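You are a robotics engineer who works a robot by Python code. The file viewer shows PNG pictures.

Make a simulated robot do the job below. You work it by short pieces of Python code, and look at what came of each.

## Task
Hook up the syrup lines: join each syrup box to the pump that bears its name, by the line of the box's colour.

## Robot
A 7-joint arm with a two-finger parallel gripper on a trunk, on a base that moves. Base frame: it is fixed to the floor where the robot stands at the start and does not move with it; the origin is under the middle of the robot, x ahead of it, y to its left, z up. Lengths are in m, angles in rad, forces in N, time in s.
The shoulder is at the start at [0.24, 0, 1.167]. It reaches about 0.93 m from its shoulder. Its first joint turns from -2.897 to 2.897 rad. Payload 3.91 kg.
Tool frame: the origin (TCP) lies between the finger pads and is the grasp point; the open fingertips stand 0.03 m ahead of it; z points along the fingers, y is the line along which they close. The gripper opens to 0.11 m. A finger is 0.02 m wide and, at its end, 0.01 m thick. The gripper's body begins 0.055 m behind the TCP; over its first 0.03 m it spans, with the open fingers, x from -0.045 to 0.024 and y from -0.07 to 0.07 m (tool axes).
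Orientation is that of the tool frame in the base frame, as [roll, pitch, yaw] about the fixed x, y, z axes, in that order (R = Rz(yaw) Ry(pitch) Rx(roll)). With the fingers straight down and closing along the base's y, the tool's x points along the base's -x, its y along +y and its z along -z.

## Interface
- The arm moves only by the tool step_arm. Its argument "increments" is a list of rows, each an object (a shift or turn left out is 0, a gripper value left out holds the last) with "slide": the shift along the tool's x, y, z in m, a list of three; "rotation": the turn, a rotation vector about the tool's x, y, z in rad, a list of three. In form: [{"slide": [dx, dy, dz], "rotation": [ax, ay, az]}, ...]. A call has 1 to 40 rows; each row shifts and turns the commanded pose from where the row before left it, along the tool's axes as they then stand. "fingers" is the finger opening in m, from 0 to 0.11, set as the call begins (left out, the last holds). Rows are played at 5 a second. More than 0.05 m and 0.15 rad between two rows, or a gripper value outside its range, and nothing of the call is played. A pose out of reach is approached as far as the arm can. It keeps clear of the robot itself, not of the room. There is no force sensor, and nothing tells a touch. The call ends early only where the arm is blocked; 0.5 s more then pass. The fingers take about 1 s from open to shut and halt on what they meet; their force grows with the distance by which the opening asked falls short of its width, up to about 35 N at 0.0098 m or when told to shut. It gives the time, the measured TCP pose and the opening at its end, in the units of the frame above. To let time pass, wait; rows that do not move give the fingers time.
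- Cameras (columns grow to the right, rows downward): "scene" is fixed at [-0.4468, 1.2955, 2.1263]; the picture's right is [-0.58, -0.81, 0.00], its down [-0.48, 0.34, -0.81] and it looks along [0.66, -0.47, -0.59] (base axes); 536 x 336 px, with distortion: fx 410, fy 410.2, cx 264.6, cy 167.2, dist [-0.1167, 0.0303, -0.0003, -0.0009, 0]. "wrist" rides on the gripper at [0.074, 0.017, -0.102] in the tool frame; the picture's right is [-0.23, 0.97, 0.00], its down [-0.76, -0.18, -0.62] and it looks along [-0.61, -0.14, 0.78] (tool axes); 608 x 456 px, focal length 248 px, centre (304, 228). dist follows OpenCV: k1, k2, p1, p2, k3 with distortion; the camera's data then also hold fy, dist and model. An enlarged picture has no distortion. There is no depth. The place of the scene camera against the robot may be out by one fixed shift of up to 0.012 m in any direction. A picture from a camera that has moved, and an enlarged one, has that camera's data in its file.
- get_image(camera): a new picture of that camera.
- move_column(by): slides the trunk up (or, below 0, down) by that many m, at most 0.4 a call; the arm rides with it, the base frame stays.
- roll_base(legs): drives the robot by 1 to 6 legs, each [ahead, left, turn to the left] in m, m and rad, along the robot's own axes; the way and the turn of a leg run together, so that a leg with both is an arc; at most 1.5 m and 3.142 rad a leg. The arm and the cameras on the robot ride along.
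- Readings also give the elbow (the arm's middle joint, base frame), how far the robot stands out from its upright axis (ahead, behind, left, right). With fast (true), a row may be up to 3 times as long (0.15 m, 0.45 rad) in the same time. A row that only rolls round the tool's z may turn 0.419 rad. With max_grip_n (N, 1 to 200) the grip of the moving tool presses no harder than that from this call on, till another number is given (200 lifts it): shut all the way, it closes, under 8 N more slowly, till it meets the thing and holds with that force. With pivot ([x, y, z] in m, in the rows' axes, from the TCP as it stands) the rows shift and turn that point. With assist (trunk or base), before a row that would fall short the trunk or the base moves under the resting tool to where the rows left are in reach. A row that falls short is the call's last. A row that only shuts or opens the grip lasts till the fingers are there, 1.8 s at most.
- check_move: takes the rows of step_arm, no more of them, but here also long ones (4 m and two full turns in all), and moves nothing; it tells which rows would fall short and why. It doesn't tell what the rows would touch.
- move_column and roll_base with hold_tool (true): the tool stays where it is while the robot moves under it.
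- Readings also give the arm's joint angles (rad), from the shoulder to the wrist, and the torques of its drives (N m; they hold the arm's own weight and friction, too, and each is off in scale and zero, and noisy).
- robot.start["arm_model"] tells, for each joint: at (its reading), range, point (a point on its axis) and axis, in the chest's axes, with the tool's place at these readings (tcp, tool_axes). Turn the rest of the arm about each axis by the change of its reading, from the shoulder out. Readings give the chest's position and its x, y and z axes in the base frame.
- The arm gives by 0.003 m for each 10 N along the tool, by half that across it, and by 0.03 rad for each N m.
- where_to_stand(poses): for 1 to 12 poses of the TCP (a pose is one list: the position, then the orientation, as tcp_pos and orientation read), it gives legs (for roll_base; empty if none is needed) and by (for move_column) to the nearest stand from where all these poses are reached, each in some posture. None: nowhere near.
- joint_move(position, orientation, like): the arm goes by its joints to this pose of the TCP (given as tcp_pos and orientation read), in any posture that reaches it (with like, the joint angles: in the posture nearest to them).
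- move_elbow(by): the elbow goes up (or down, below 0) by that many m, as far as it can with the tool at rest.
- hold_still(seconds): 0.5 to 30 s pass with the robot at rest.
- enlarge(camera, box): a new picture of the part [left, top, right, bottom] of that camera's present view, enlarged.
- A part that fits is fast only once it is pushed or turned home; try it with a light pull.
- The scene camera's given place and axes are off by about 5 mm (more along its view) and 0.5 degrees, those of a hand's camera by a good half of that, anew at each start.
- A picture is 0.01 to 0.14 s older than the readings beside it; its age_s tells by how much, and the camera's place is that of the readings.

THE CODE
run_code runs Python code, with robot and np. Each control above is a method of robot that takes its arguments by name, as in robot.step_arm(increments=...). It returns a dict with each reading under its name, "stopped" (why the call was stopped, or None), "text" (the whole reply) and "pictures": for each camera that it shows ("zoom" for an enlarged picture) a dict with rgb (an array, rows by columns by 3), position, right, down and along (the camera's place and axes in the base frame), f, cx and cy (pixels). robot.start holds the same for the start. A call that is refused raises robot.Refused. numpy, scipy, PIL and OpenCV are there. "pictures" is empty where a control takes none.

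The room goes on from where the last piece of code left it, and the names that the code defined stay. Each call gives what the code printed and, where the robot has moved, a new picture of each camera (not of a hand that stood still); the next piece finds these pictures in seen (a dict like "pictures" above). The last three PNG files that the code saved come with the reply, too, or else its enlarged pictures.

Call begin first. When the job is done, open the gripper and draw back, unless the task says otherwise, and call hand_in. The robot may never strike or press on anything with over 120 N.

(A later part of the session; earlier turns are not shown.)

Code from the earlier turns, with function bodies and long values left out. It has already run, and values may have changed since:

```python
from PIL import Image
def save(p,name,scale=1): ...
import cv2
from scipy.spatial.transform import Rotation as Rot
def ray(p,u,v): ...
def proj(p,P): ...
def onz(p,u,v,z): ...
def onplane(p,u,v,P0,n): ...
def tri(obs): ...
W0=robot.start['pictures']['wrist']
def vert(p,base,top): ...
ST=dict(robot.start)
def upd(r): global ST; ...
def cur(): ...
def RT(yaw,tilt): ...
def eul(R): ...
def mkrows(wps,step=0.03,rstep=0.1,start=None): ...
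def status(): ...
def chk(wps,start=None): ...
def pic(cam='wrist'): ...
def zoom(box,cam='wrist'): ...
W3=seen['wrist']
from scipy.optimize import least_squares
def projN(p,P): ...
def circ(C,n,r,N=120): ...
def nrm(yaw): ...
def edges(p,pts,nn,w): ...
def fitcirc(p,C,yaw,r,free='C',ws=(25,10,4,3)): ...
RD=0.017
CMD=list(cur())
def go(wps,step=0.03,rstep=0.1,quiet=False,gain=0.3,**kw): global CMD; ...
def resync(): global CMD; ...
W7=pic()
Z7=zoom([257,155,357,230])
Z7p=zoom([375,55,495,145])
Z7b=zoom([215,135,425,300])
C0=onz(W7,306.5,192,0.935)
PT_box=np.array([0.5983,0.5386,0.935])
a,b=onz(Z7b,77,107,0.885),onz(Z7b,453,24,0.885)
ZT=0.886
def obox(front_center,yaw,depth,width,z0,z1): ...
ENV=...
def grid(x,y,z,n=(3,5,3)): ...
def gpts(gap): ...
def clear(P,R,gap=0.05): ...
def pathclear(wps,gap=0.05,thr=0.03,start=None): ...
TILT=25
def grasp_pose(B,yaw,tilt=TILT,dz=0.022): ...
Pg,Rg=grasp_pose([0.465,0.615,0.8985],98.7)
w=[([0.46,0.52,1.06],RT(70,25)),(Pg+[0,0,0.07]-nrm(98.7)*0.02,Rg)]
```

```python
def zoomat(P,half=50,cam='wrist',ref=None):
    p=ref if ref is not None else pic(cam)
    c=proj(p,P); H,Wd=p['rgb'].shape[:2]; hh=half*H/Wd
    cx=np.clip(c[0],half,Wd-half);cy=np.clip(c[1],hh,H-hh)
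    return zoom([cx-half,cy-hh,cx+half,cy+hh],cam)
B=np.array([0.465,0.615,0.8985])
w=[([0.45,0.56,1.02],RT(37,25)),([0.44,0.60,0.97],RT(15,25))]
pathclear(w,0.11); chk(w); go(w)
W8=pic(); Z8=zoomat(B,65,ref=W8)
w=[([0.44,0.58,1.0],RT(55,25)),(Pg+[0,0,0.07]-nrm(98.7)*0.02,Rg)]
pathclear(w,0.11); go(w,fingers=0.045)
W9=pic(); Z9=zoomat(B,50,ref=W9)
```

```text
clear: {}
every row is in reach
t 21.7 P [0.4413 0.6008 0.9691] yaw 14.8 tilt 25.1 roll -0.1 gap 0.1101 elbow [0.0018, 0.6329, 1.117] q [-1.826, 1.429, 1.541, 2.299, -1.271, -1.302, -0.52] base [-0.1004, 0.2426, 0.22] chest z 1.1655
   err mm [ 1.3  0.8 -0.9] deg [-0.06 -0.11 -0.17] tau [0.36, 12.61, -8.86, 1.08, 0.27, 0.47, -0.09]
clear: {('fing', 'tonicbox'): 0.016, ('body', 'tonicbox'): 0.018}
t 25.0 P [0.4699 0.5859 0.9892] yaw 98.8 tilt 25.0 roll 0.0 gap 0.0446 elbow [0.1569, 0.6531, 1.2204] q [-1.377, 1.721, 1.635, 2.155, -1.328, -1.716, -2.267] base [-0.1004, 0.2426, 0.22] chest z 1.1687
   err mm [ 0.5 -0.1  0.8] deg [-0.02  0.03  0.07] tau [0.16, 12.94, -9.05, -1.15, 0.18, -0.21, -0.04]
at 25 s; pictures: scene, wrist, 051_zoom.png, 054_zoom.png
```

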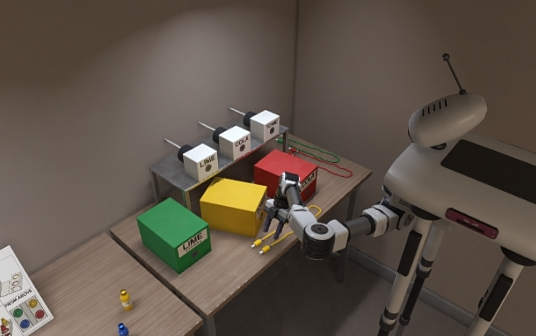

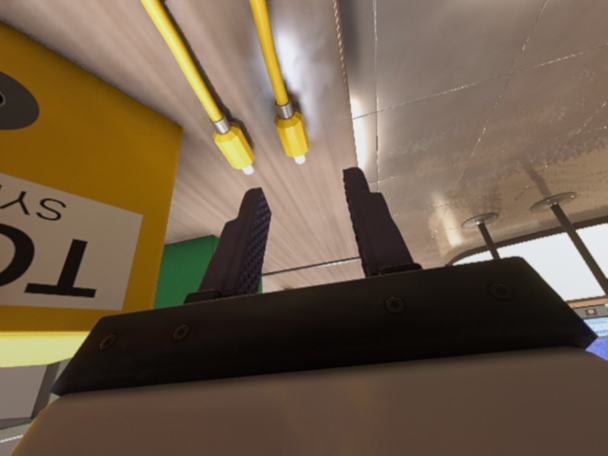

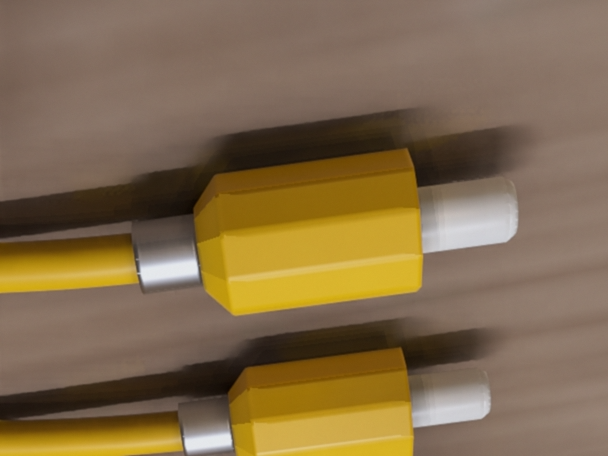

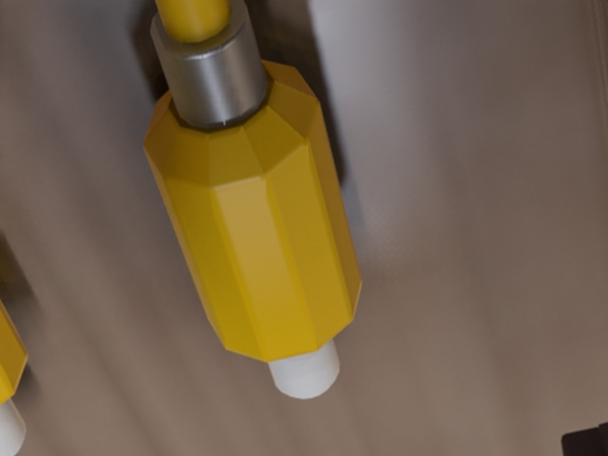

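```python
def frame(yaw,pitch):
    y,p_=np.radians(yaw),np.radians(pitch)
    a=np.array([np.cos(y)*np.cos(p_),np.sin(y)*np.cos(p_),np.sin(p_)]);l=np.array([-np.sin(y),np.cos(y),0]);return a,l,np.cross(a,l)
def ring(O,yaw,pitch,s,r,ang):
    a,l,u=frame(yaw,pitch);ang=np.radians(np.atleast_1d(ang))
    return np.array(O)+a*s+r*(np.outer(np.sin(ang),l)+np.outer(np.cos(ang),u))
obs=[(Z9,[(144,148),(165,180),(213,185),(263,175),(306,142),(319,100),(296,68)],[(226,349),(268,362),(317,350),(353,318),(361,283)]),
     (Z8,[(216,174),(218,193),(222,236),(228,281),(233,315)],[(407,149),(414,166),(418,207),(422,252),(421,291)]),
     (Z7p,[(313,58),(335,68),(338,104),(321,153),(291,190),(256,206),(243,193)],[(477,111),(479,148),(462,192),(431,228),(398,240)])]
for N in (8,10,12):
  for p,rear,front in obs:
    best=None
    for ph in np.arange(0,360/N,6):
        def res(x):
            O=x[:3]; out=[]
            for s,pts in ((-x[6],rear),(0,front)):
                q=projN(p,ring(O,x[3],x[4],s,0.0125,x[5]+np.arange(N)*360/N))
                for uv in pts:
                    d=q-uv;k=np.argmin((d**2).sum(1));out+=list(d[k])
            return np.array(out)
        s=least_squares(res,[0.4625,0.632,0.8985,98.7,0,ph,0.032],x_scale=[1e-3]*3+[1,1,1,1e-3])
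        if best is None or s.cost<best.cost: best=s
    print(N,best.x,np.sqrt(np.mean(best.fun**2)).round(2),np.array(p['position']))
```

```text
8 [ 0.467   0.6621  0.8651 98.8519  5.239  13.8455  0.0346] 8.57 [0.4689 0.4733 1.0511]
8 [  0.4864   0.6399   0.8746 102.0766   3.21    -6.7004   0.0368] 3.69 [0.3306 0.5881 1.0315]
8 [ 0.4753  0.6717  0.8581 99.8777  5.9529 12.587   0.0345] 6.03 [0.402  0.4292 1.0937]
10 [ 0.467   0.6423  0.8845 99.3775 13.0545 10.7781  0.0282] 7.2 [0.4689 0.4733 1.0511]
10 [  0.4792   0.637    0.8823 100.9547   1.9839  17.7398   0.0331] 1.59 [0.3306 0.5881 1.0315]
10 [ 0.4724  0.6577  0.8693 98.5015  1.3464 17.4994  0.0338] 1.22 [0.402  0.4292 1.0937]
12 [  0.4655   0.6218   0.9058 103.8636  21.9118   7.5495   0.024 ] 9.75 [0.4689 0.4733 1.0511]
12 [  0.4609   0.6309   0.9002 100.2      1.6582  20.5885   0.0291] 2.03 [0.3306 0.5881 1.0315]
12 [  0.4695   0.6503   0.8788 102.2744  10.7978  19.2756   0.0297] 4.49 [0.402  0.4292 1.0937]
at 25 s; pictures: none, as the robot has not moved
```

```python
from PIL import ImageDraw
N=10
obs2=[(Z9,[(144,148),(165,180),(213,185),(263,175),(306,142),(319,100),(296,68)],[(226,349),(268,362),(317,350),(353,318),(361,283)])]+obs[1:]
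def res(x):
    out=[]
    for i,(p,rear,front) in enumerate(obs2):
        O=x[:3]+x[8+3*i:11+3*i]
        for s,pts in ((-x[6],rear),(0,front)):
            q=projN(p,ring(O,x[3],x[4],s,x[7],x[5]+np.arange(N)*360/N))
            for uv in pts:
                d=q-uv;k=np.argmin((d**2).sum(1));out+=list(d[k])
    return np.r_[out,x[8:]*1500]
s=least_squares(res,[0.4635,0.631,0.897,100,0,18,0.03,0.011]+[0]*9,loss='soft_l1',f_scale=2,x_scale=[1e-3]*3+[1,1,1]+[1e-3]*11)
print(s.x,np.round(s.fun,0))
PM=dict(R=s.x[7],L=s.x[6],Lc=0.0045,rc=0.0058,Lcol=0.0105,rt=0.0048,Lt=0.016)
def draw(p,O,yaw,pitch,roll,name=None,sc=1.5,extra=None):
    im=Image.fromarray(np.asarray(p['rgb']).astype(np.uint8)).resize((int(p['rgb'].shape[1]*sc),int(p['rgb'].shape[0]*sc)),Image.BICUBIC);d=ImageDraw.Draw(im)
    def pl(P,c,close=True):
        q=(projN(p,P)+0.5)*sc-0.5;q=[tuple(a) for a in q]; d.line(q+([q[0]] if close else []),fill=c,width=1)
    ang=roll+np.arange(10)*36;full=np.arange(0,360,10)
    A=ring(O,yaw,pitch,0,PM['R'],ang);Bq=ring(O,yaw,pitch,-PM['L'],PM['R'],ang)
    pl(A,'cyan');pl(Bq,'cyan')
    for a,b in zip(A,Bq): pl(np.array([a,b]),'blue',False)
    pl(ring(O,yaw,pitch,PM['Lt'],PM['rt'],full),'red');pl(ring(O,yaw,pitch,0,PM['rt'],full),'red')
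    for s_ in (PM['L']+PM['Lc'],PM['L']+PM['Lc']+PM['Lcol']): pl(ring(O,yaw,pitch,-s_,PM['rc'],full),'magenta')
    if extra:
        for P,c in extra: pl(P,c)
    if name: im.save(name)
    return im
for i,(p,_,_) in enumerate(obs2): draw(p,s.x[:3]+s.x[8+3*i:11+3*i],*s.x[3:6],name=f'ov{i}.png')
sx=s.x
```

```text
[ 0.4675  0.6327  0.8934 98.1877  0.4754 18.8283  0.0304  0.0111  0.001
 -0.0005 -0.0008  0.0004  0.0001  0.0008 -0.0025  0.0004  0.    ] [ 0. -4. -1. -3. -3.  4.  2.  0.  1. -1. -1.  1.  0.  2.  1. -0.  0. -0.
 -0.  0. -0.  2.  1. -1. -0.  0. -1.  0. -0. -1. -0. -1.  2. -1.  0. -1.
 -0.  1.  2.  1.  0.  2. -4. -1. -2.  1. -1.  0.  0.  0.  1. -1.  1.  1.
  6. -0. -1.  1. -2.  0.  1. -2.  1. -1. -0. -1. -0.  1.  2. -1. -1.  1.
  0.  1. -4.  1.  0.]
at 25 s; pictures: ov0.png, ov1.png, ov2.png
```

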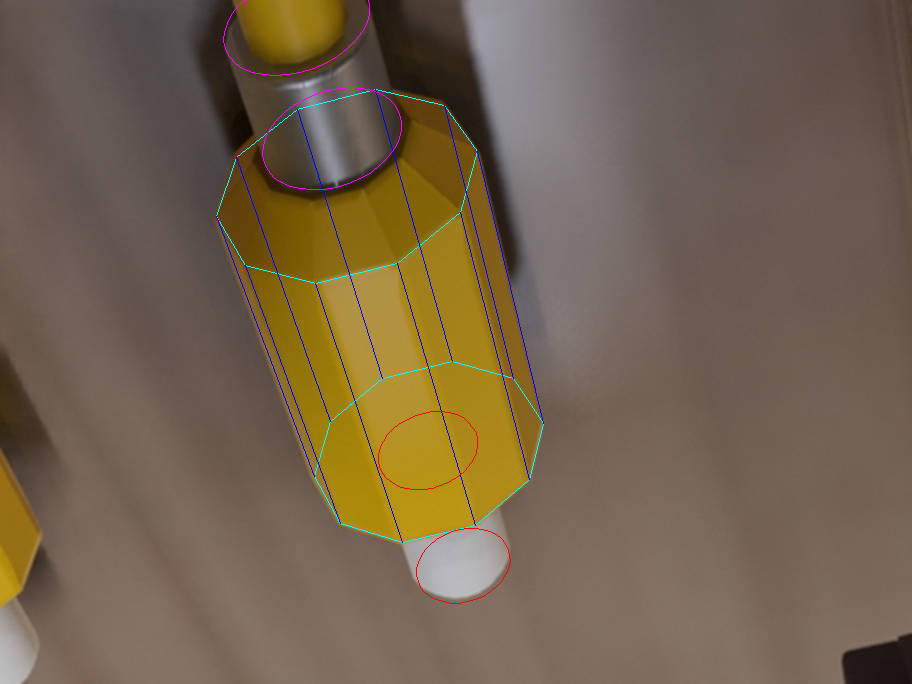

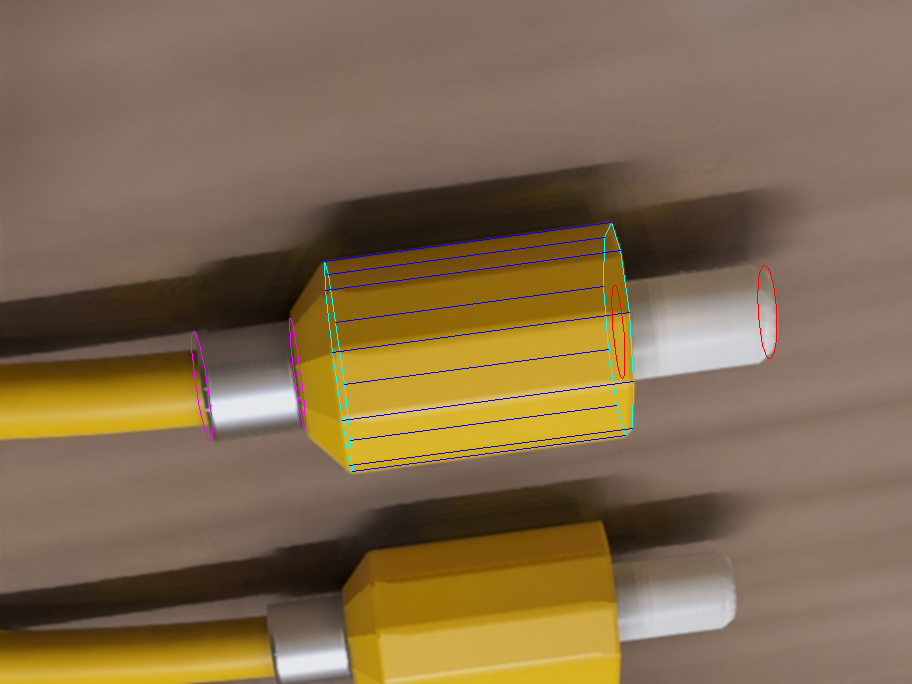

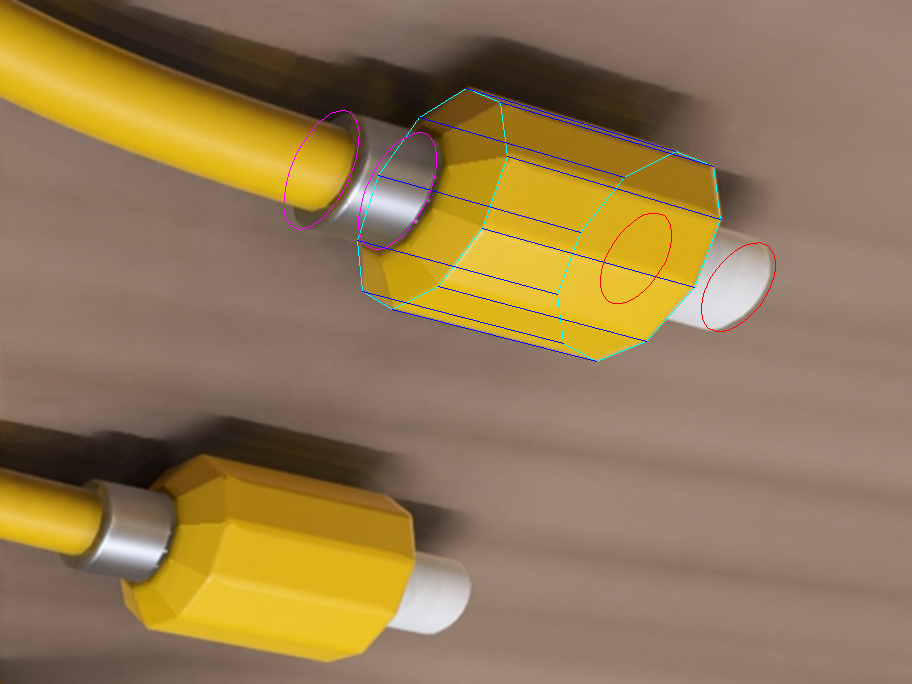

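```python
PM.update(R=0.011,L=0.030,rt=0.005,Lt=0.0155,Lc=0.0045,rc=0.0057,Lcol=0.010)
def totool(p):
    P,R=cur(); q=dict(p)
    q['position']=R.T@(np.array(p['position'])-P)
    for k in('right','down','along'): q[k]=R.T@np.array(p[k])
    return q
Zf=zoom([215,150,405,292]);Zft=totool(Zf)
print({k:Zft[k] for k in('position','right','down','along')})
g=ST['finger_gap']/2
im=Image.fromarray(Zf['rgb']); im=im.point(lambda v:min(255,int(255*(v/255)**0.5))).resize((1216,912),Image.BICUBIC);d=ImageDraw.Draw(im)
for sg in(-1,1):
    q=projN(Zft,np.array([[.01,sg*g,-.02],[.01,sg*g,.03],[-.01,sg*g,.03],[-.01,sg*g,-.02]]))*2
    d.line([tuple(a) for a in q],fill='lime')
    q=projN(Zft,np.array([[.01,sg*g,.03],[.01,sg*(g+.01),.03],[.01,sg*(g+.01),.0]]))*2
    d.line([tuple(a) for a in q],fill='cyan')
im.save('fing.png')
```

```text
{'position': array([ 0.0746,  0.0182, -0.103 ]), 'right': array([-0.2265,  0.974 ,  0.0005]), 'down': array([-0.7617, -0.1768, -0.6233]), 'along': array([-0.6072, -0.1415,  0.7819])}
at 25 s; pictures: fing.png
```

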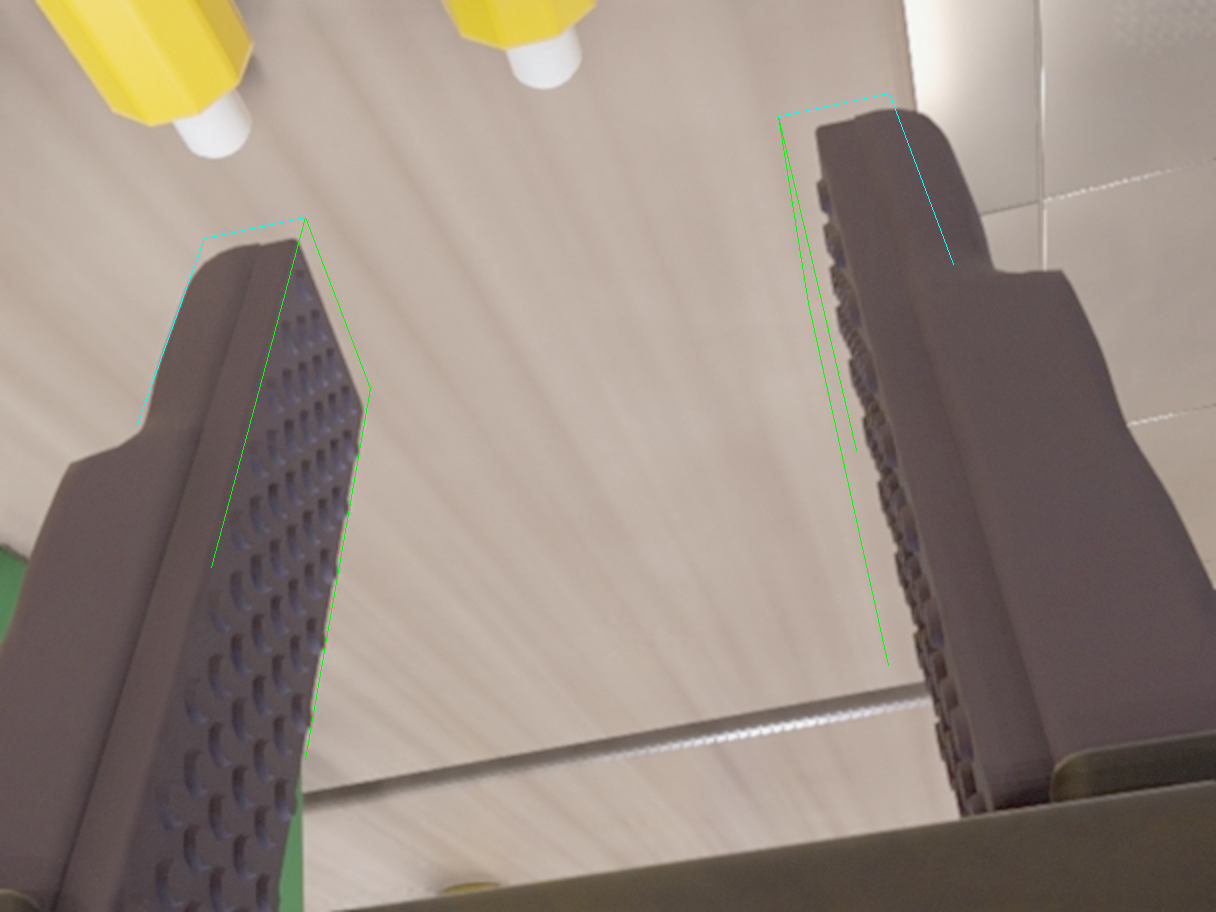

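```python
CN=dict(position=np.array([0.074,0.017,-0.102]),right=np.array([-0.2265,0.974,0.0]),down=np.array([-0.7617,-0.177,-0.6233]),along=np.array([-0.6072,-0.1412,0.7819]))
def tcam(p,C=None):
    q=dict(p);q.update(CN if C is None else C);return q
def res(x):
    C=dict(CN);C['position']=CN['position']+x[:3];out=[]
    for p,g,pts in [(Zf,0.0448/2,[((.01,-1),(297/2-.25,239/2-.25)),((-.01,-1),(362/2-.25,410/2-.25)),((.01,1),(817/2-.25,128/2-.25))]),(W0,0.055,[((.01,-1),(208.5,198)),((-.01,-1),(222.5,223)),((.01,1),(404.5,158)),((-.01,1),(404.5,187))])]:
        for (xx,sg),uv in pts:
            out+=list((projN(tcam(p,C),np.array([xx,sg*(g+x[3]),.03]))-uv)*(1 if p is Zf else 2.5))
    return np.r_[out,x[:3]*200]
s=least_squares(res,[0,0,0,0.001],x_scale=1e-3);print(s.x*1000,np.round(s.fun,1))
```

```text
[-0.7974 -0.5728  5.1404  1.3988] [-1.5 -1.   0.   1.8  1.7 -1.1  0.9 -0.8  1.5  1.6 -0.5 -4.  -2.1  4.3
 -0.2 -0.1  1. ]
at 25 s; pictures: none, as the robot has not moved
```

```python
CN['position']=np.array([0.074,0.017,-0.102])+[-0.0008,-0.0006,0.004]
def wcam(p,pose=None):
    P,R=CMD if pose is None else pose; q=dict(p)
    q['position']=P+R@CN['position']
    for k in('right','down','along'): q[k]=R@CN[k]
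    return q
from matplotlib.path import Path as MPath
```

```text
Traceback (most recent call last):
  File "code23", line 8, in <module>
    from matplotlib.path import Path as MPath
ModuleNotFoundError: No module named 'matplotlib'
at 25 s; pictures: none, as the robot has not moved
```

```python
def inhull(H,q):
    H=cv2.convexHull(np.asarray(H,np.float32)); return np.array([cv2.pointPolygonTest(H,(float(a),float(b)),True) for a,b in q])
def loc2w(x,Lp):
    a,l,u=frame(x[3],x[4]);r=np.radians(x[5]);l2=l*np.cos(r)-u*np.sin(r);u2=u*np.cos(r)+l*np.sin(r)
    return np.array(x[:3])+Lp@np.array([a,l2,u2])
def lring(s,r,ang):
    ang=np.radians(np.atleast_1d(ang));return np.stack([np.full(len(ang),s),r*np.sin(ang),r*np.cos(ang)],1)
def plug_samples(p,x,occ=None,tip=True):
    M=loc2w(x,np.eye(3))-np.array(x[:3]); c=M@(np.array(p['position'])-np.array(x[:3]))
    R_,L=PM['R'],PM['L'];ang=np.arange(11)*36.
    F=lring(0,R_,ang);Bk=lring(-L,R_,ang);nf=lring(0,1,ang[:10]+18)
    vis=((c-F[:10])*nf).sum(1)>0
    nc=nf*PM['Lc']+np.array([-(R_-PM['rc']),0,0]);visc=((c-Bk[:10])*nc).sum(1)>0
    S=[];T=[];K=[]
    def seg(a,b,n,k):
        for t in (np.arange(n)+.5)/n: S.append(a+(b-a)*t);T.append((b-a)/np.linalg.norm(b-a));K.append(k)
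    for k in range(10):
        if vis[k] or vis[k-1]: seg(F[k],Bk[k],8,'sil' if vis[k]!=vis[k-1] else 'in')
        if vis[k]: seg(F[k],F[k+1],5,'front')
        if vis[k] or visc[k]: seg(Bk[k],Bk[k+1],5,'rear')
    a0=np.degrees(np.arctan2(c[1],c[2]));dc=np.hypot(c[1],c[2])
    s1=-(L+PM['Lc']);s2=s1-PM['Lcol']
    for r,sa,sb,k in ([(PM['rt'],0,PM['Lt'],'tip')] if tip else [])+[(PM['rc'],s1,s2,'col')]:
        h=np.degrees(np.arccos(r/dc))
        for sg in(-1,1): seg(lring(sa,r,a0+sg*h)[0],lring(sb,r,a0+sg*h)[0],10 if k=='tip' else 5,k)
        for a in np.linspace(-h,h,20 if k=='tip' else 10):
            S.append(lring(sb,r,a0+a)[0]);T.append(lring(0,1,a0+a+90)[0]);K.append(k+'end')
    S,T,K=np.array(S),np.array(T),np.array(K)
    q=projN(p,loc2w(x,S));keep=np.ones(len(S),bool)
    body=projN(p,loc2w(x,np.vstack([F,Bk])));m=np.char.startswith(K,'tip');keep[m]=inhull(body,q[m])<-4
    full=np.arange(0,360,20);col=projN(p,loc2w(x,np.vstack([lring(s1,PM['rc'],full),lring(s2-0.01,PM['rc'],full)])));m=K=='rear';keep[m]=inhull(col,q[m])<-4
    if occ is not None:
        for H in occ: keep&=inhull(H,q)<-4
    return S[keep],T[keep],K[keep]
def fitplug(p,x0,ws=(20,12,6,4,3),occ=None,prior=None,tip=True):
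    x=np.array(x0,float);x0=x.copy()
    for w in ws:
        S,T,K=plug_samples(p,x,occ,tip)
        q=projN(p,loc2w(x,S));t=projN(p,loc2w(x,S+T*1e-4))-q;nn=np.stack([t[:,1],-t[:,0]],1);nn/=np.linalg.norm(nn,axis=1)[:,None]
        E,ok=edges(p,q,nn,w)
        if w>8: ok&=K!='in'
        def res(x):
            r=((projN(p,loc2w(x,S))-E)*nn).sum(1)[ok]
            return np.r_[r,(x-x0)/(prior if prior is not None else np.array([.01,.01,.01,10,10,30]))]
        s=least_squares(res,x,loss='cauchy',f_scale=max(1,w/5),x_scale=[1e-3]*3+[1,1,1]);x=s.x
    rr=((projN(p,loc2w(x,S))-E)*nn).sum(1)
    return x,float(((np.abs(rr)<1.5)&ok).mean()),(rr,ok,K,E,nn,q)
def fitplug_ms(p,x0,rolls=(0,9,18,27),pitches=(0,),**kw):
    out=[]
    for r in rolls:
      for dp in pitches:
        x=np.array(x0,float);x[5]+=r;x[4]+=dp;out.append(fitplug(p,x,**kw))
    out.sort(key=lambda o:-o[1]);return out[0],[(np.round(o[0],4).tolist(),round(o[1],2)) for o in out[:4]]
for i,(p,_,_) in enumerate(obs2):
    x0=np.r_[sx[:3]+sx[8+3*i:11+3*i],sx[3:6]]
    x,sc,(rr,ok,K,E,nn,q)=fitplug(p,x0,ws=(8,6,4,3))
    print(x,round(sc,2),{k:(int((ok&(K==k)).sum()),round(float(np.median(np.abs(rr[ok&(K==k)]))),2)) for k in set(K) if (ok&(K==k)).any()})
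    draw(p,x[:3],*x[3:],name=f'ov{i}.png')
```

```text
[ 0.4687  0.6284  0.8958 97.8109 -1.3713 20.9175] 0.72 {np.str_('sil'): (16, 0.2), np.str_('tipend'): (20, 0.5), np.str_('rear'): (30, 0.5), np.str_('tip'): (6, 0.16), np.str_('front'): (25, 0.91), np.str_('in'): (28, 1.14), np.str_('colend'): (8, 0.98), np.str_('col'): (10, 1.27)}
[ 0.4658  0.6323  0.8962 99.4345  1.5835 21.6307] 0.77 {np.str_('sil'): (16, 0.14), np.str_('tipend'): (12, 0.46), np.str_('rear'): (15, 1.32), np.str_('tip'): (17, 0.23), np.str_('front'): (25, 0.59), np.str_('in'): (26, 0.28), np.str_('colend'): (10, 0.48), np.str_('col'): (10, 0.41)}
[ 0.464   0.6298  0.896  97.2131 -1.3442 20.8006] 0.74 {np.str_('sil'): (16, 0.4), np.str_('tipend'): (20, 0.68), np.str_('rear'): (25, 0.69), np.str_('tip'): (8, 0.08), np.str_('front'): (25, 0.51), np.str_('in'): (25, 0.73), np.str_('colend'): (8, 0.37), np.str_('col'): (9, 1.13)}
at 25 s; pictures: ov0.png, ov1.png, ov2.png
```

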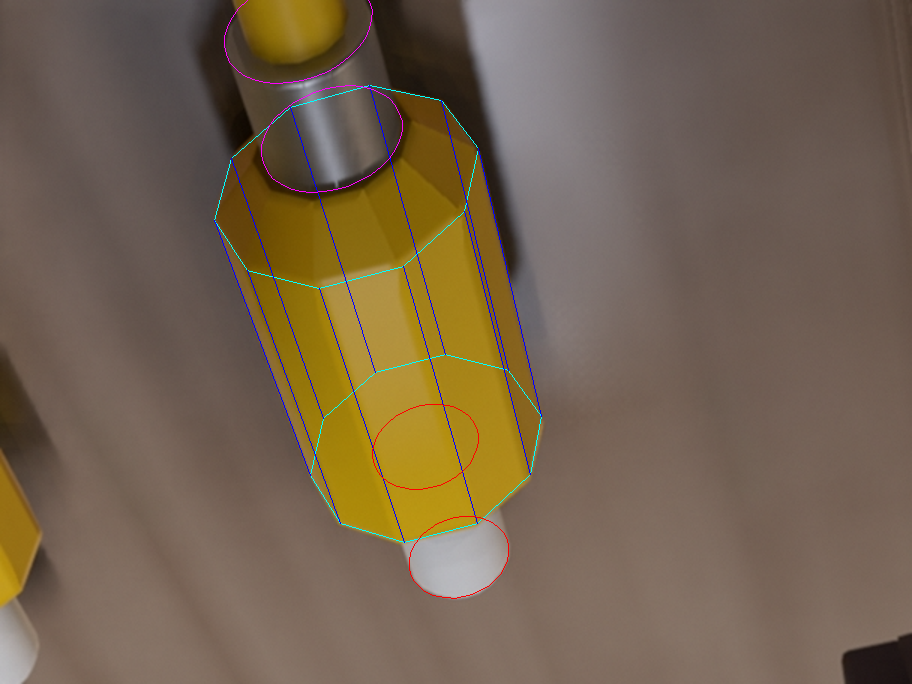

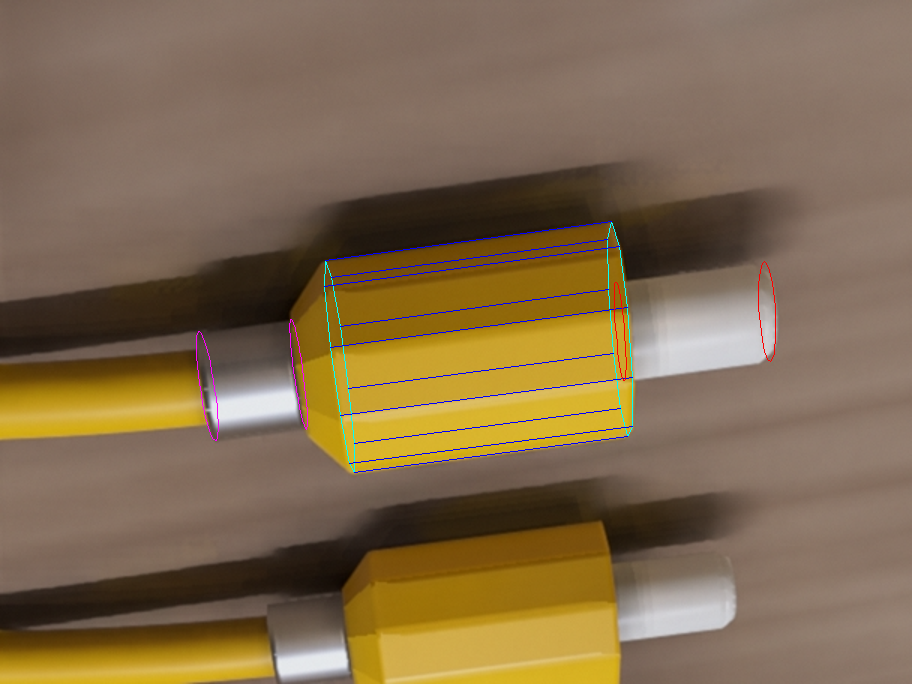

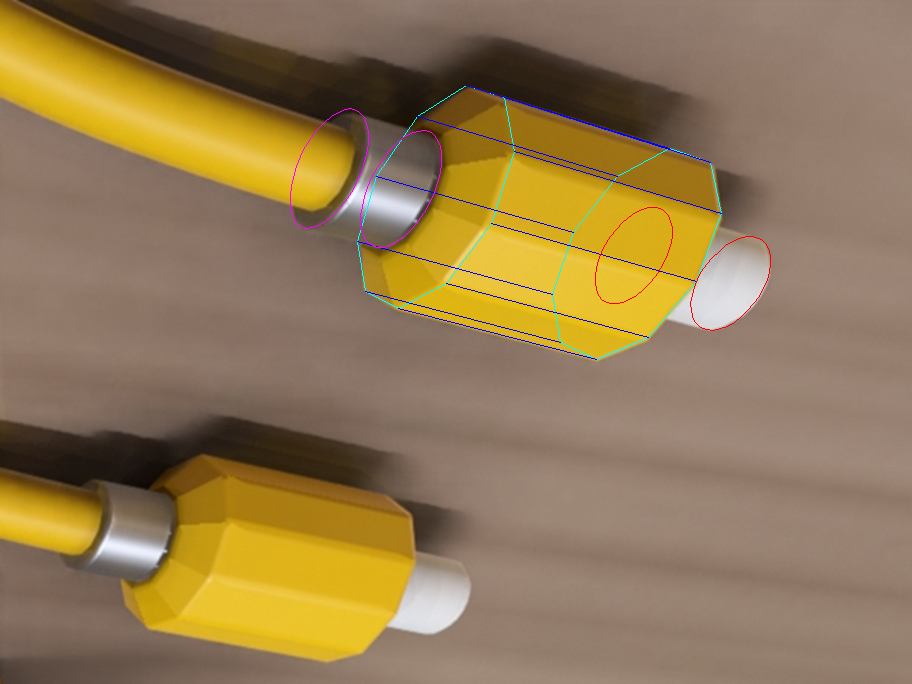

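```python
_ps=plug_samples
COR={'front':[0,1],'rear':[0,1],'tip':[0,1],'tipend':[0,1],'col':[0,1],'colend':[0,1]}
def applycor(S,K,C):
    S=S.copy()
    for k,(ds,sc) in C.items():
        m=K==k;S[m,0]+=ds;S[m,1:]*=sc
    return S
def plug_samples(p,x,occ=None,tip=True):
    S,T,K=_ps(p,x,occ,tip);return applycor(S,K,COR),T,K
xs=[np.r_[sx[:3]+sx[8+3*i:11+3*i],sx[3:6]] for i in range(3)]
def mkC(v): return {'front':[0,v[0]],'rear':[v[1],v[0]],'tip':[0,v[2]],'tipend':[v[3],v[4]],'col':[0,v[5]],'colend':[v[6],v[7]]}
v=np.array([1,0,1,0,1,1,0,1.])
for w in (10,8,6,5,4,4):
    D=[]
    for (p,_,_),x in zip(obs2,xs):
        S,T,K=_ps(p,x);Sc=applycor(S,K,mkC(v));q=projN(p,loc2w(x,Sc));t=projN(p,loc2w(x,Sc+T*1e-4))-q;nn=np.stack([t[:,1],-t[:,0]],1);nn/=np.linalg.norm(nn,axis=1)[:,None]
        E,ok=edges(p,q,nn,w);D.append((p,S,K,E,nn,ok))
    def res(y):
        out=[((projN(p,loc2w(y[8+6*i:14+6*i],applycor(S,K,mkC(y[:8]))))-E)*nn).sum(1)[ok] for i,(p,S,K,E,nn,ok) in enumerate(D)]
        X=y[8:].reshape(3,6)
        return np.r_[np.concatenate(out),((X[:,3:]-X[:,3:].mean(0))*5).ravel()]
    s=least_squares(res,np.r_[v,np.concatenate(xs)],loss='soft_l1',f_scale=1,x_scale=np.r_[[.1,1e-3,.1,1e-3,.1,.1,1e-3,.1],([1e-3]*3+[1]*3)*3])
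    v=s.x[:8];xs=list(s.x[8:].reshape(3,6))
print(v,np.array(xs),np.median(np.abs(s.fun)))
COR=mkC(v)
def draw2(p,x,name,occ=None,sc=1.5,extra=None,gamma=1.0):
    im=Image.fromarray((255*(np.asarray(p['rgb'])/255.)**gamma).astype(np.uint8)).resize((int(p['rgb'].shape[1]*sc),int(p['rgb'].shape[0]*sc)),Image.BICUBIC);d=ImageDraw.Draw(im)
    if x is not None:
        S,T,K=plug_samples(p,x,occ)
        for a in (projN(p,loc2w(x,S))+.5)*sc-.5: d.ellipse([a[0]-1,a[1]-1,a[0]+1,a[1]+1],fill='cyan')
    for P,c in (extra or []):
        q=[tuple(a) for a in (projN(p,P)+.5)*sc-.5];d.line(q+[q[0]],fill=c)
    im.save(name)
for i,(p,_,_) in enumerate(obs2):
    x,sc,_=fitplug(p,xs[i],ws=(6,4,3));print(x,sc)
draw2(obs2[0][0],xs[0],'ov0.png')
```

```text
[ 0.9994 -0.0001  0.997   0.0002  0.8713  0.9821  0.0006  0.9932] [[ 0.4687  0.6287  0.8958 98.0493 -0.0963 21.0356]
 [ 0.4656  0.6319  0.8965 97.927   0.1826 21.076 ]
 [ 0.4641  0.6305  0.8957 97.9158  0.0677 20.949 ]] 0.5362190940174225
[ 0.4687  0.6287  0.8958 98.0633 -0.1378 20.9824] 0.7987421383647799
[ 0.4654  0.6319  0.8967 98.2538  0.4517 21.5058] 0.8461538461538461
[ 0.4639  0.63    0.8961 97.8653 -0.0828 20.673 ] 0.78125
at 25 s; pictures: ov0.png
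```

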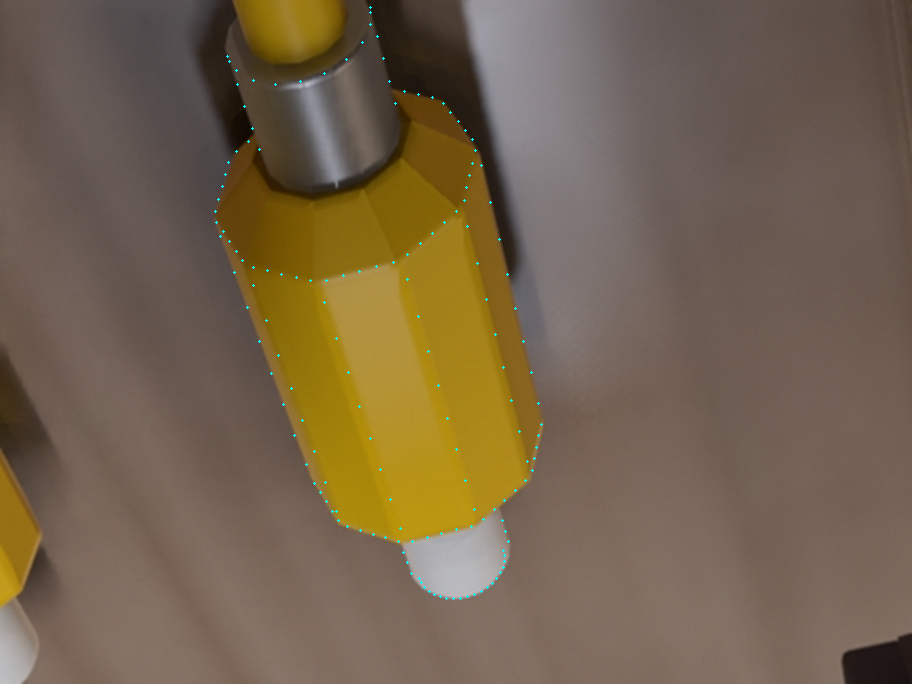

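```python
ZT=0.8815
def shift_to_cal(p,x):
    q=wcam(p); x=np.array(x,float)
    A=np.array([p[k] for k in('right','down','along')]);Bm=np.array([q[k] for k in('right','down','along')])
    x[:3]=q['position']+Bm.T@A@(x[:3]-np.array(p['position']));return q,x
q,x0=shift_to_cal(Z9,xs[0]);xy2,sc,_=fitplug(q,x0,ws=(8,6,4,3));print(xy2,sc)
def plug_grasp(x,tilt=TILT,back=0.020):
    a,l,u=frame(x[3],0);R=RT(x[3],tilt);t=np.radians(tilt)
    h=0.03*np.cos(t)+0.01*np.sin(t)+0.0015-0.011
    return np.array(x[:3])-a*back-R[:,2]*h/np.cos(t),R
Pg,Rg=plug_grasp(xy2);print(Pg)
w=[(Pg+[0,0,0.025],Rg)];pathclear(w+[(Pg,Rg)],0.036)
go(w,fingers=0.036)
def look(x,half=60):
    ref=wcam(dict(f=248.5,cx=304.,cy=228.,rgb=np.zeros((456,608,3))))
    return wcam(zoomat(loc2w(x,np.array([-0.012,0,0])),half,ref=ref))
Za=look(xy2);x,sc,_=fitplug(Za,xy2);print(x,sc);draw2(Za,x,'ov0.png')
```

```text
[ 0.4695  0.6325  0.8913 98.0422 -0.1281 21.0528] 0.7987421383647799
[0.4738 0.6025 0.9132]
clear: {('fing', 'table'): -0.004, ('body', 'tonicbox'): 0.004, ('back', 'tonicbox'): 0.019}
t 25.9 P [0.4751 0.6018 0.9382] yaw 97.9 tilt 25.0 roll 0.0 gap 0.0358 elbow [0.162, 0.6561, 1.1984] q [-1.37, 1.663, 1.744, 2.105, -1.216, -1.642, -2.234] base [-0.1004, 0.2426, 0.22] chest z 1.1666
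   err mm [ 1.3 -0.7  0. ] deg [ 0.03  0.04 -0.19] tau [-0.12, 14.16, -9.37, 0.09, 0.43, 0.0, 0.02]
[ 0.4693  0.6308  0.8925 98.134   0.0344 18.9171] 0.7581699346405228
at 26 s; pictures: scene, wrist, ov0.png
```

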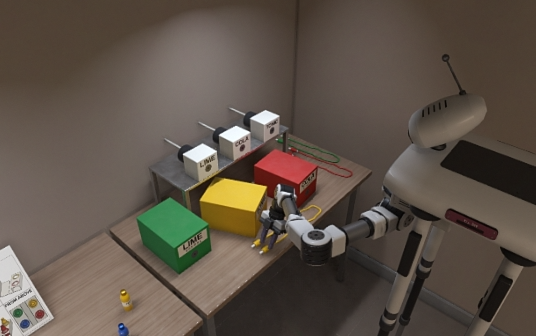

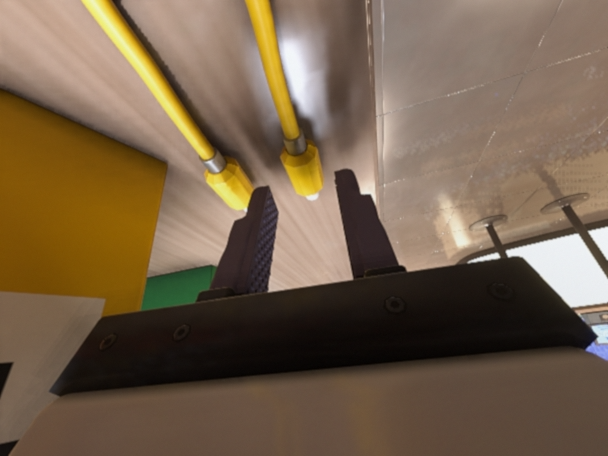

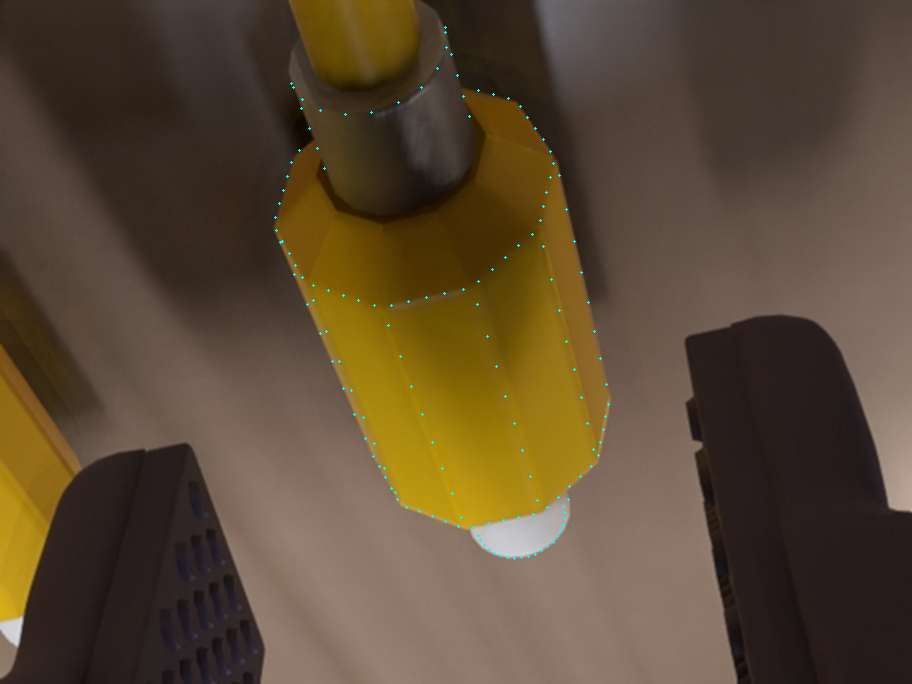

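```python
for k,(c,A,h) in ENV.items(): ENV[k]=(c+A[:,0]*0.0025+[0,0,-0.004],A,h)
xy2=x;Pg,Rg=plug_grasp(xy2);print(Pg)
go([(Pg,Rg)],step=0.01)
Zb=look(xy2);x,sc,_=fitplug(Zb,xy2);print(x,sc);xy2=x
def grip(g,n=1,**kw):
    r=upd(robot.step_arm(increments=[{'slide':[0,0,0]}]*n,fingers=g,**kw));print('gap',ST['finger_gap'],'tau',ST['joint torques']);return r
grip(0.0)
def fing_occ(p,gap=None):
    g=(ST['finger_gap'] if gap is None else gap)/2;P,R=CMD
    return [projN(p,grid((-.0105,.0105),(sg*(g+.0005),sg*(g+.014)),(-.05,.03),(2,2,2))@R.T+P) for sg in(-1,1)]
Zc=look(xy2);x,sc,_=fitplug(Zc,xy2,occ=fing_occ(Zc));print(x,sc);draw2(Zc,x,'ov0.png',occ=fing_occ(Zc));status()
```

```text
[0.4736 0.6009 0.9144]
t 26.9 P [0.4731 0.6026 0.9137] yaw 97.7 tilt 25.0 roll -0.0 gap 0.0358 elbow [0.1608, 0.657, 1.1835] q [-1.363, 1.632, 1.799, 2.101, -1.166, -1.616, -2.255] base [-0.1004, 0.2426, 0.22] chest z 1.1694
   err mm [-0.5  1.7 -0.7] deg [ 0.04 -0.03 -0.43] tau [0.39, 14.26, -8.71, 0.07, 0.24, -0.19, 0.02]
[ 0.47    0.632   0.8919 98.2846  0.2237 18.7218] 0.8432835820895522
gap 0.0199 tau [0.27, 13.6, -8.57, 0.04, 0.26, -0.09, -0.05]
[ 0.4691  0.632   0.8915 98.2432  0.2937 18.797 ] 0.8804347826086957
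t 27.7 P [0.4731 0.6025 0.914 ] yaw 98.0 tilt 25.0 roll 0.1 gap 0.0199 elbow [0.1608, 0.657, 1.1835] q [-1.363, 1.632, 1.798, 2.101, -1.166, -1.618, -2.255] base [-0.1004, 0.2426, 0.22] chest z 1.1694
at 28 s; pictures: scene, wrist, ov0.png
```

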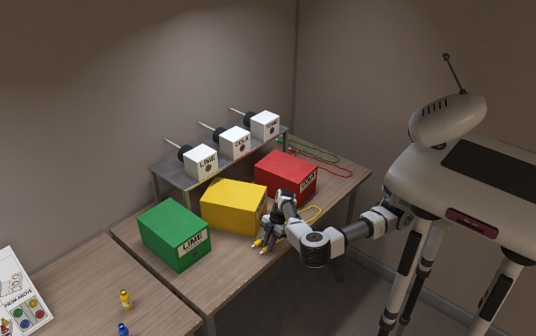

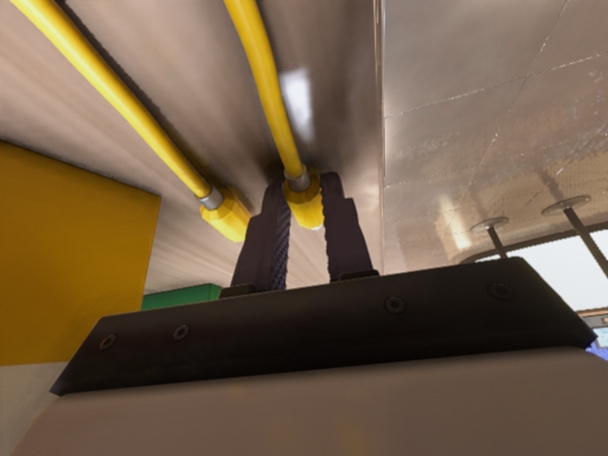

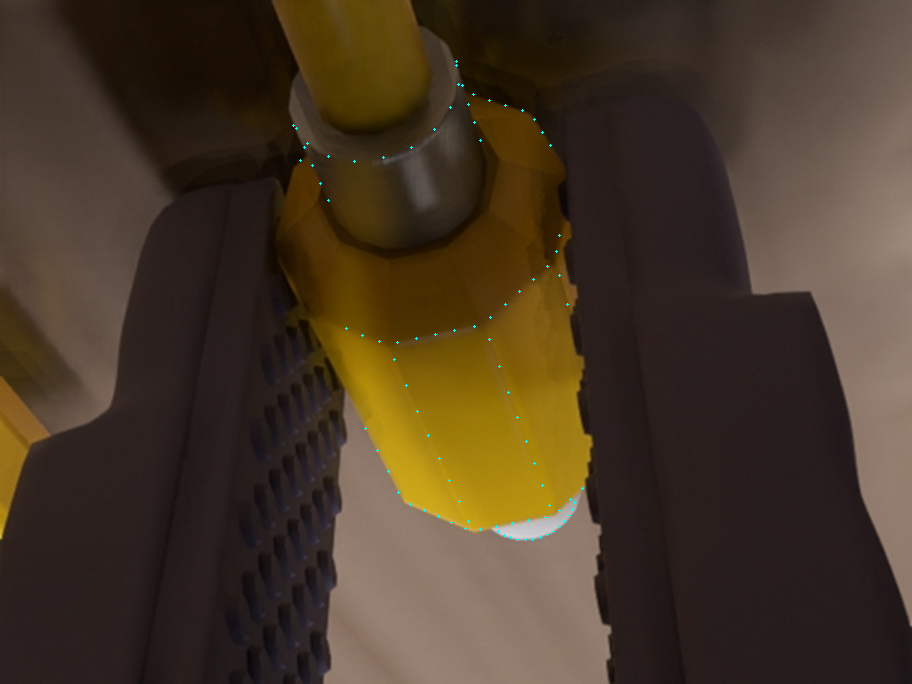

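```python
HAND=(np.zeros(3),RT(0,TILT))
def x2T(x):
    M=loc2w(x,np.eye(3))-np.array(x[:3]);return np.array(x[:3]),M.T
def T2x(O,M):
    a=M[:,0];yaw=np.degrees(np.arctan2(a[1],a[0]));pit=np.degrees(np.arcsin(a[2]));_,l,u=frame(yaw,pit)
    return np.r_[O,yaw,pit,np.degrees(np.arctan2(M[:,2]@l,M[:,2]@u))]
def reframe(x,A,Bp):
    O,M=x2T(x);return T2x(Bp[0]+Bp[1]@A[1].T@(O-A[0]),Bp[1]@A[1].T@M)
def occ_hand(p):
    g=ST['finger_gap']/2;P,R=HAND
    return [projN(p,grid((-.0105,.0105),(sg*(g+.0005),sg*(g+.014)),(-.05,.03),(2,2,2))@R.T+P) for sg in(-1,1)]
HBOX=[250,160,370,250]
def inhand(x0,name='hand.png',ws=(20,12,6,4,3),tip=True):
    global ZH
    ZH=zoom(HBOX);p=wcam(ZH,HAND);occ=occ_hand(p)
    x,sc,_=fitplug(p,x0,occ=occ,ws=ws,tip=tip)
    print('in hand: O mm',np.round(x[:3]*1000,1),'yaw/pitch/roll',np.round(x[3:],1),'score %.2f'%sc,'tip mm',np.round(loc2w(x,np.array([.016,0,0]))*1000,1))
    if name: draw2(p,x,name,occ=occ,gamma=0.7)
    return x
xh=reframe(x,CMD,HAND);print(xh)
xh=inhand(xh,None,ws=(6,4,3))
w=[(CMD[0]+[-0.01,-0.02,0.06],None),([0.48,0.53,1.07],RT(85,25)),([0.56,0.43,1.16],RT(45,25))]
pathclear(w,0.02);chk(w);go(w,step=0.02,rstep=0.08)
xh=inhand(xh)
```

```text
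[ 0.0309  0.     -0.0226  0.2367  0.2823 18.7877]
in hand: O mm [ 30.9   0.  -22.6] yaw/pitch/roll [ 0.2  0.3 18.9] score 0.86 tip mm [ 46.9   0.1 -22.6]
clear: {('fing', 'table'): 0.001, ('body', 'tonicbox'): 0.007, ('back', 'tonicbox'): 0.022}
every row is in reach
t 31.9 P [0.56   0.4314 1.1612] yaw 45.0 tilt 25.1 roll 0.0 gap 0.0199 elbow [0.2405, 0.6204, 1.2899] q [-1.119, 1.885, 1.218, 2.121, -1.585, -1.709, -1.59] base [-0.1004, 0.2426, 0.22] chest z 1.1662
   err mm [0.  1.4 1.2] deg [ 0.09 -0.05 -0.03] tau [-0.59, 11.68, -8.61, -2.74, 0.54, 0.28, -0.1]
in hand: O mm [ 31.4   0.  -22.9] yaw/pitch/roll [ 0.5  0.5 17.3] score 0.76 tip mm [ 47.4   0.2 -22.7]
at 32 s; pictures: scene, wrist, hand.png
```

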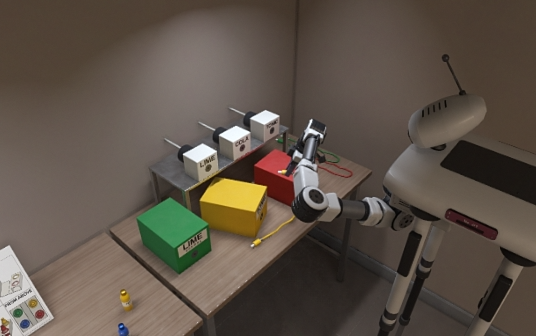

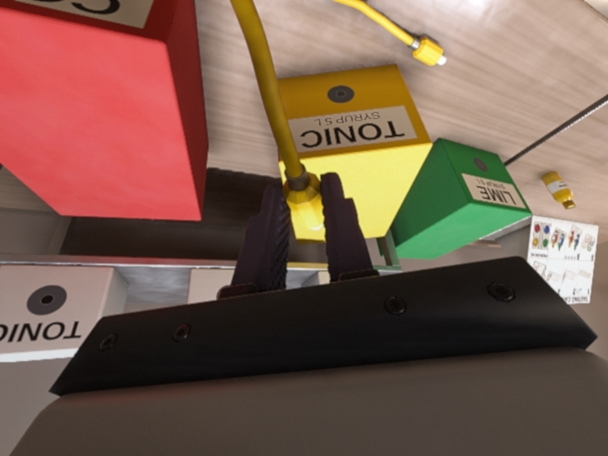

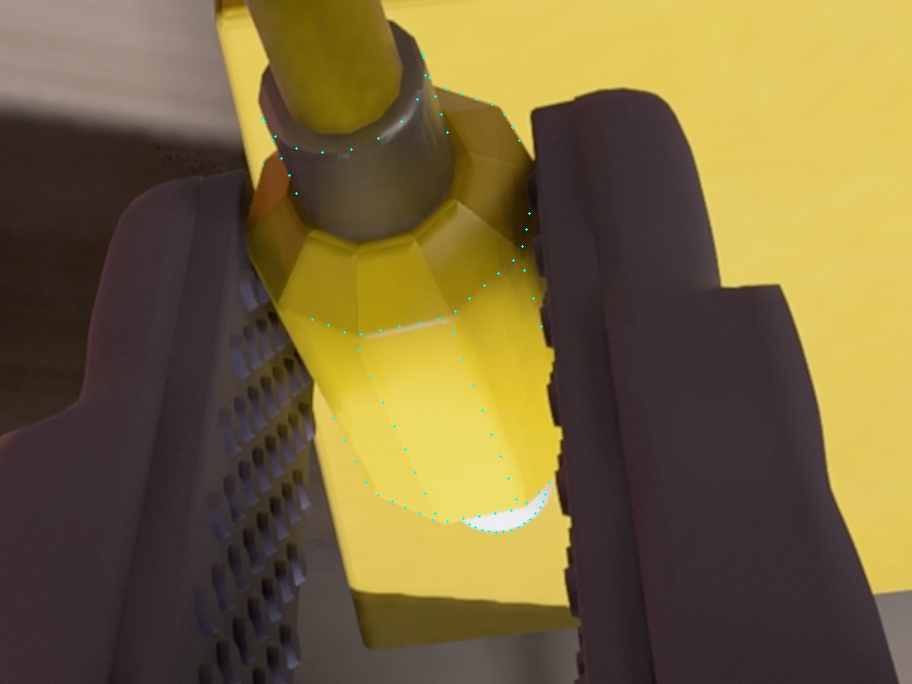

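```python
def pose_for(xh,C,yaw,d,dl=0,dz=0):
    # tool pose that puts the tip end d before the face, on the port's axis
    O,M=x2T(np.r_[xh[:5],0]);Of,Mf=x2T(np.r_[0,0,0,yaw,0,0])
    Q=Mf@M.T
    Ow=np.array(C)-Mf[:,0]*(d+0.016)+Mf[:,1]*dl+Mf[:,2]*dz
    return Ow-Q@O,Q@HAND[1]
def fitport(p,C,yaw,occ=(),ws=(30,15,6,4,3),freeyaw=False):
    C=np.array(C,float);C0=C.copy()
    for w in ws:
        pts=projN(p,circ(C,nrm(yaw),RD));t=np.roll(pts,-1,0)-np.roll(pts,1,0);nn=np.stack([t[:,1],-t[:,0]],1);nn/=np.linalg.norm(nn,axis=1)[:,None]
        E,ok=edges(p,pts,nn,w)
        for H in occ: ok&=(inhull(H,E)<-4)&(inhull(H,pts)<-2)
        def res(x): return np.r_[((projN(p,circ(x[:3],nrm(x[3] if freeyaw else yaw),RD))-E)*nn).sum(1)[ok],(x[:3]-C0)/0.01]
        s=least_squares(res,np.r_[C,yaw] if freeyaw else C,loss='cauchy',f_scale=max(0.6,w/8),x_scale=[1e-3]*3+[1]*freeyaw)
        C=s.x[:3]
        if freeyaw: yaw=s.x[3]
    rr=s.fun[:-3];return C,yaw,int((np.abs(rr)<1).sum()),int(ok.sum())
def all_occ(p,xh):
    P,R=CMD;g=ST['finger_gap']/2
    occ=[projN(p,grid((-.0105,.0105),(sg*(g-.0003),sg*(g+.014)),(-.05,.03),(2,2,2))@R.T+P) for sg in(-1,1)]
    if xh is not None:
        xw=reframe(xh,HAND,CMD);a=np.arange(0,360,20)
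        occ.append(projN(p,loc2w(xw,np.vstack([lring(0,.0112,a),lring(-.03,.0112,a)]))))
        occ.append(projN(p,loc2w(xw,np.vstack([lring(0,.0052,a),lring(.016,.0052,a)]))))
    # the gripper's body
    b=np.array([[60,319],[560,251],[560,456],[60,456]],float);ref=wcam(dict(f=248.5,cx=304.,cy=228.))
    occ.append(projN(p,np.array([ref['position']+ray(ref,*uv)[1]*0.1 for uv in b])))
    return occ
def measport(C,yaw,xh=None,name='port.png',half=50,**kw):
    ref=wcam(dict(f=248.5,cx=304.,cy=228.,rgb=np.zeros((456,608,3))))
    p=wcam(zoomat(C,half,ref=ref));occ=all_occ(p,xh)
    C2,yw,n,m=fitport(p,C,yaw,occ,**kw);print('port',C2,'yaw %.1f'%yw,'inliers',n,'/',m)
    if name: draw2(p,reframe(xh,HAND,CMD) if xh is not None else None,name,occ=occ[:2],gamma=0.7,extra=[(circ(C2,nrm(yw),RD),'lime'),(circ(C2,nrm(yw),0.0056),'red')])
    global ZP;ZP=p
    return C2
PP_tonic=np.array([0.869,0.2848,1.1365]);YP=12.5
P1,R1=pose_for(xh,PP_tonic,YP,0.05)
w=[([0.66,0.32,1.17],RT(22,25)),(P1,R1)]
pathclear(w,0.02);chk(w);go(w,step=0.02,rstep=0.08)
xh=inhand(xh,None,ws=(8,6,4,3))
PP_tonic=measport(PP_tonic,YP,xh)
```

```text
clear: {}
every row is in reach
t 35.4 P [0.775  0.2622 1.1596] yaw 12.0 tilt 24.4 roll -0.4 gap 0.0199 elbow [0.4294, 0.4852, 1.2725] q [-0.438, 1.843, 1.41, 1.445, -1.463, -1.527, -1.014] base [-0.1004, 0.2426, 0.22] chest z 1.1684
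   err mm [ 0.9 -1.8 -0.1] deg [-0.45 -0.03  0.01] tau [0.17, 17.69, -9.89, -1.82, 0.46, 0.55, -0.03]
in hand: O mm [ 30.9   0.2 -22.7] yaw/pitch/roll [ 0.7  0.4 16.9] score 0.73 tip mm [ 46.9   0.4 -22.5]
port [0.8688 0.2862 1.1366] yaw 12.5 inliers 53 / 53
at 36 s; pictures: scene, wrist, port.png
```

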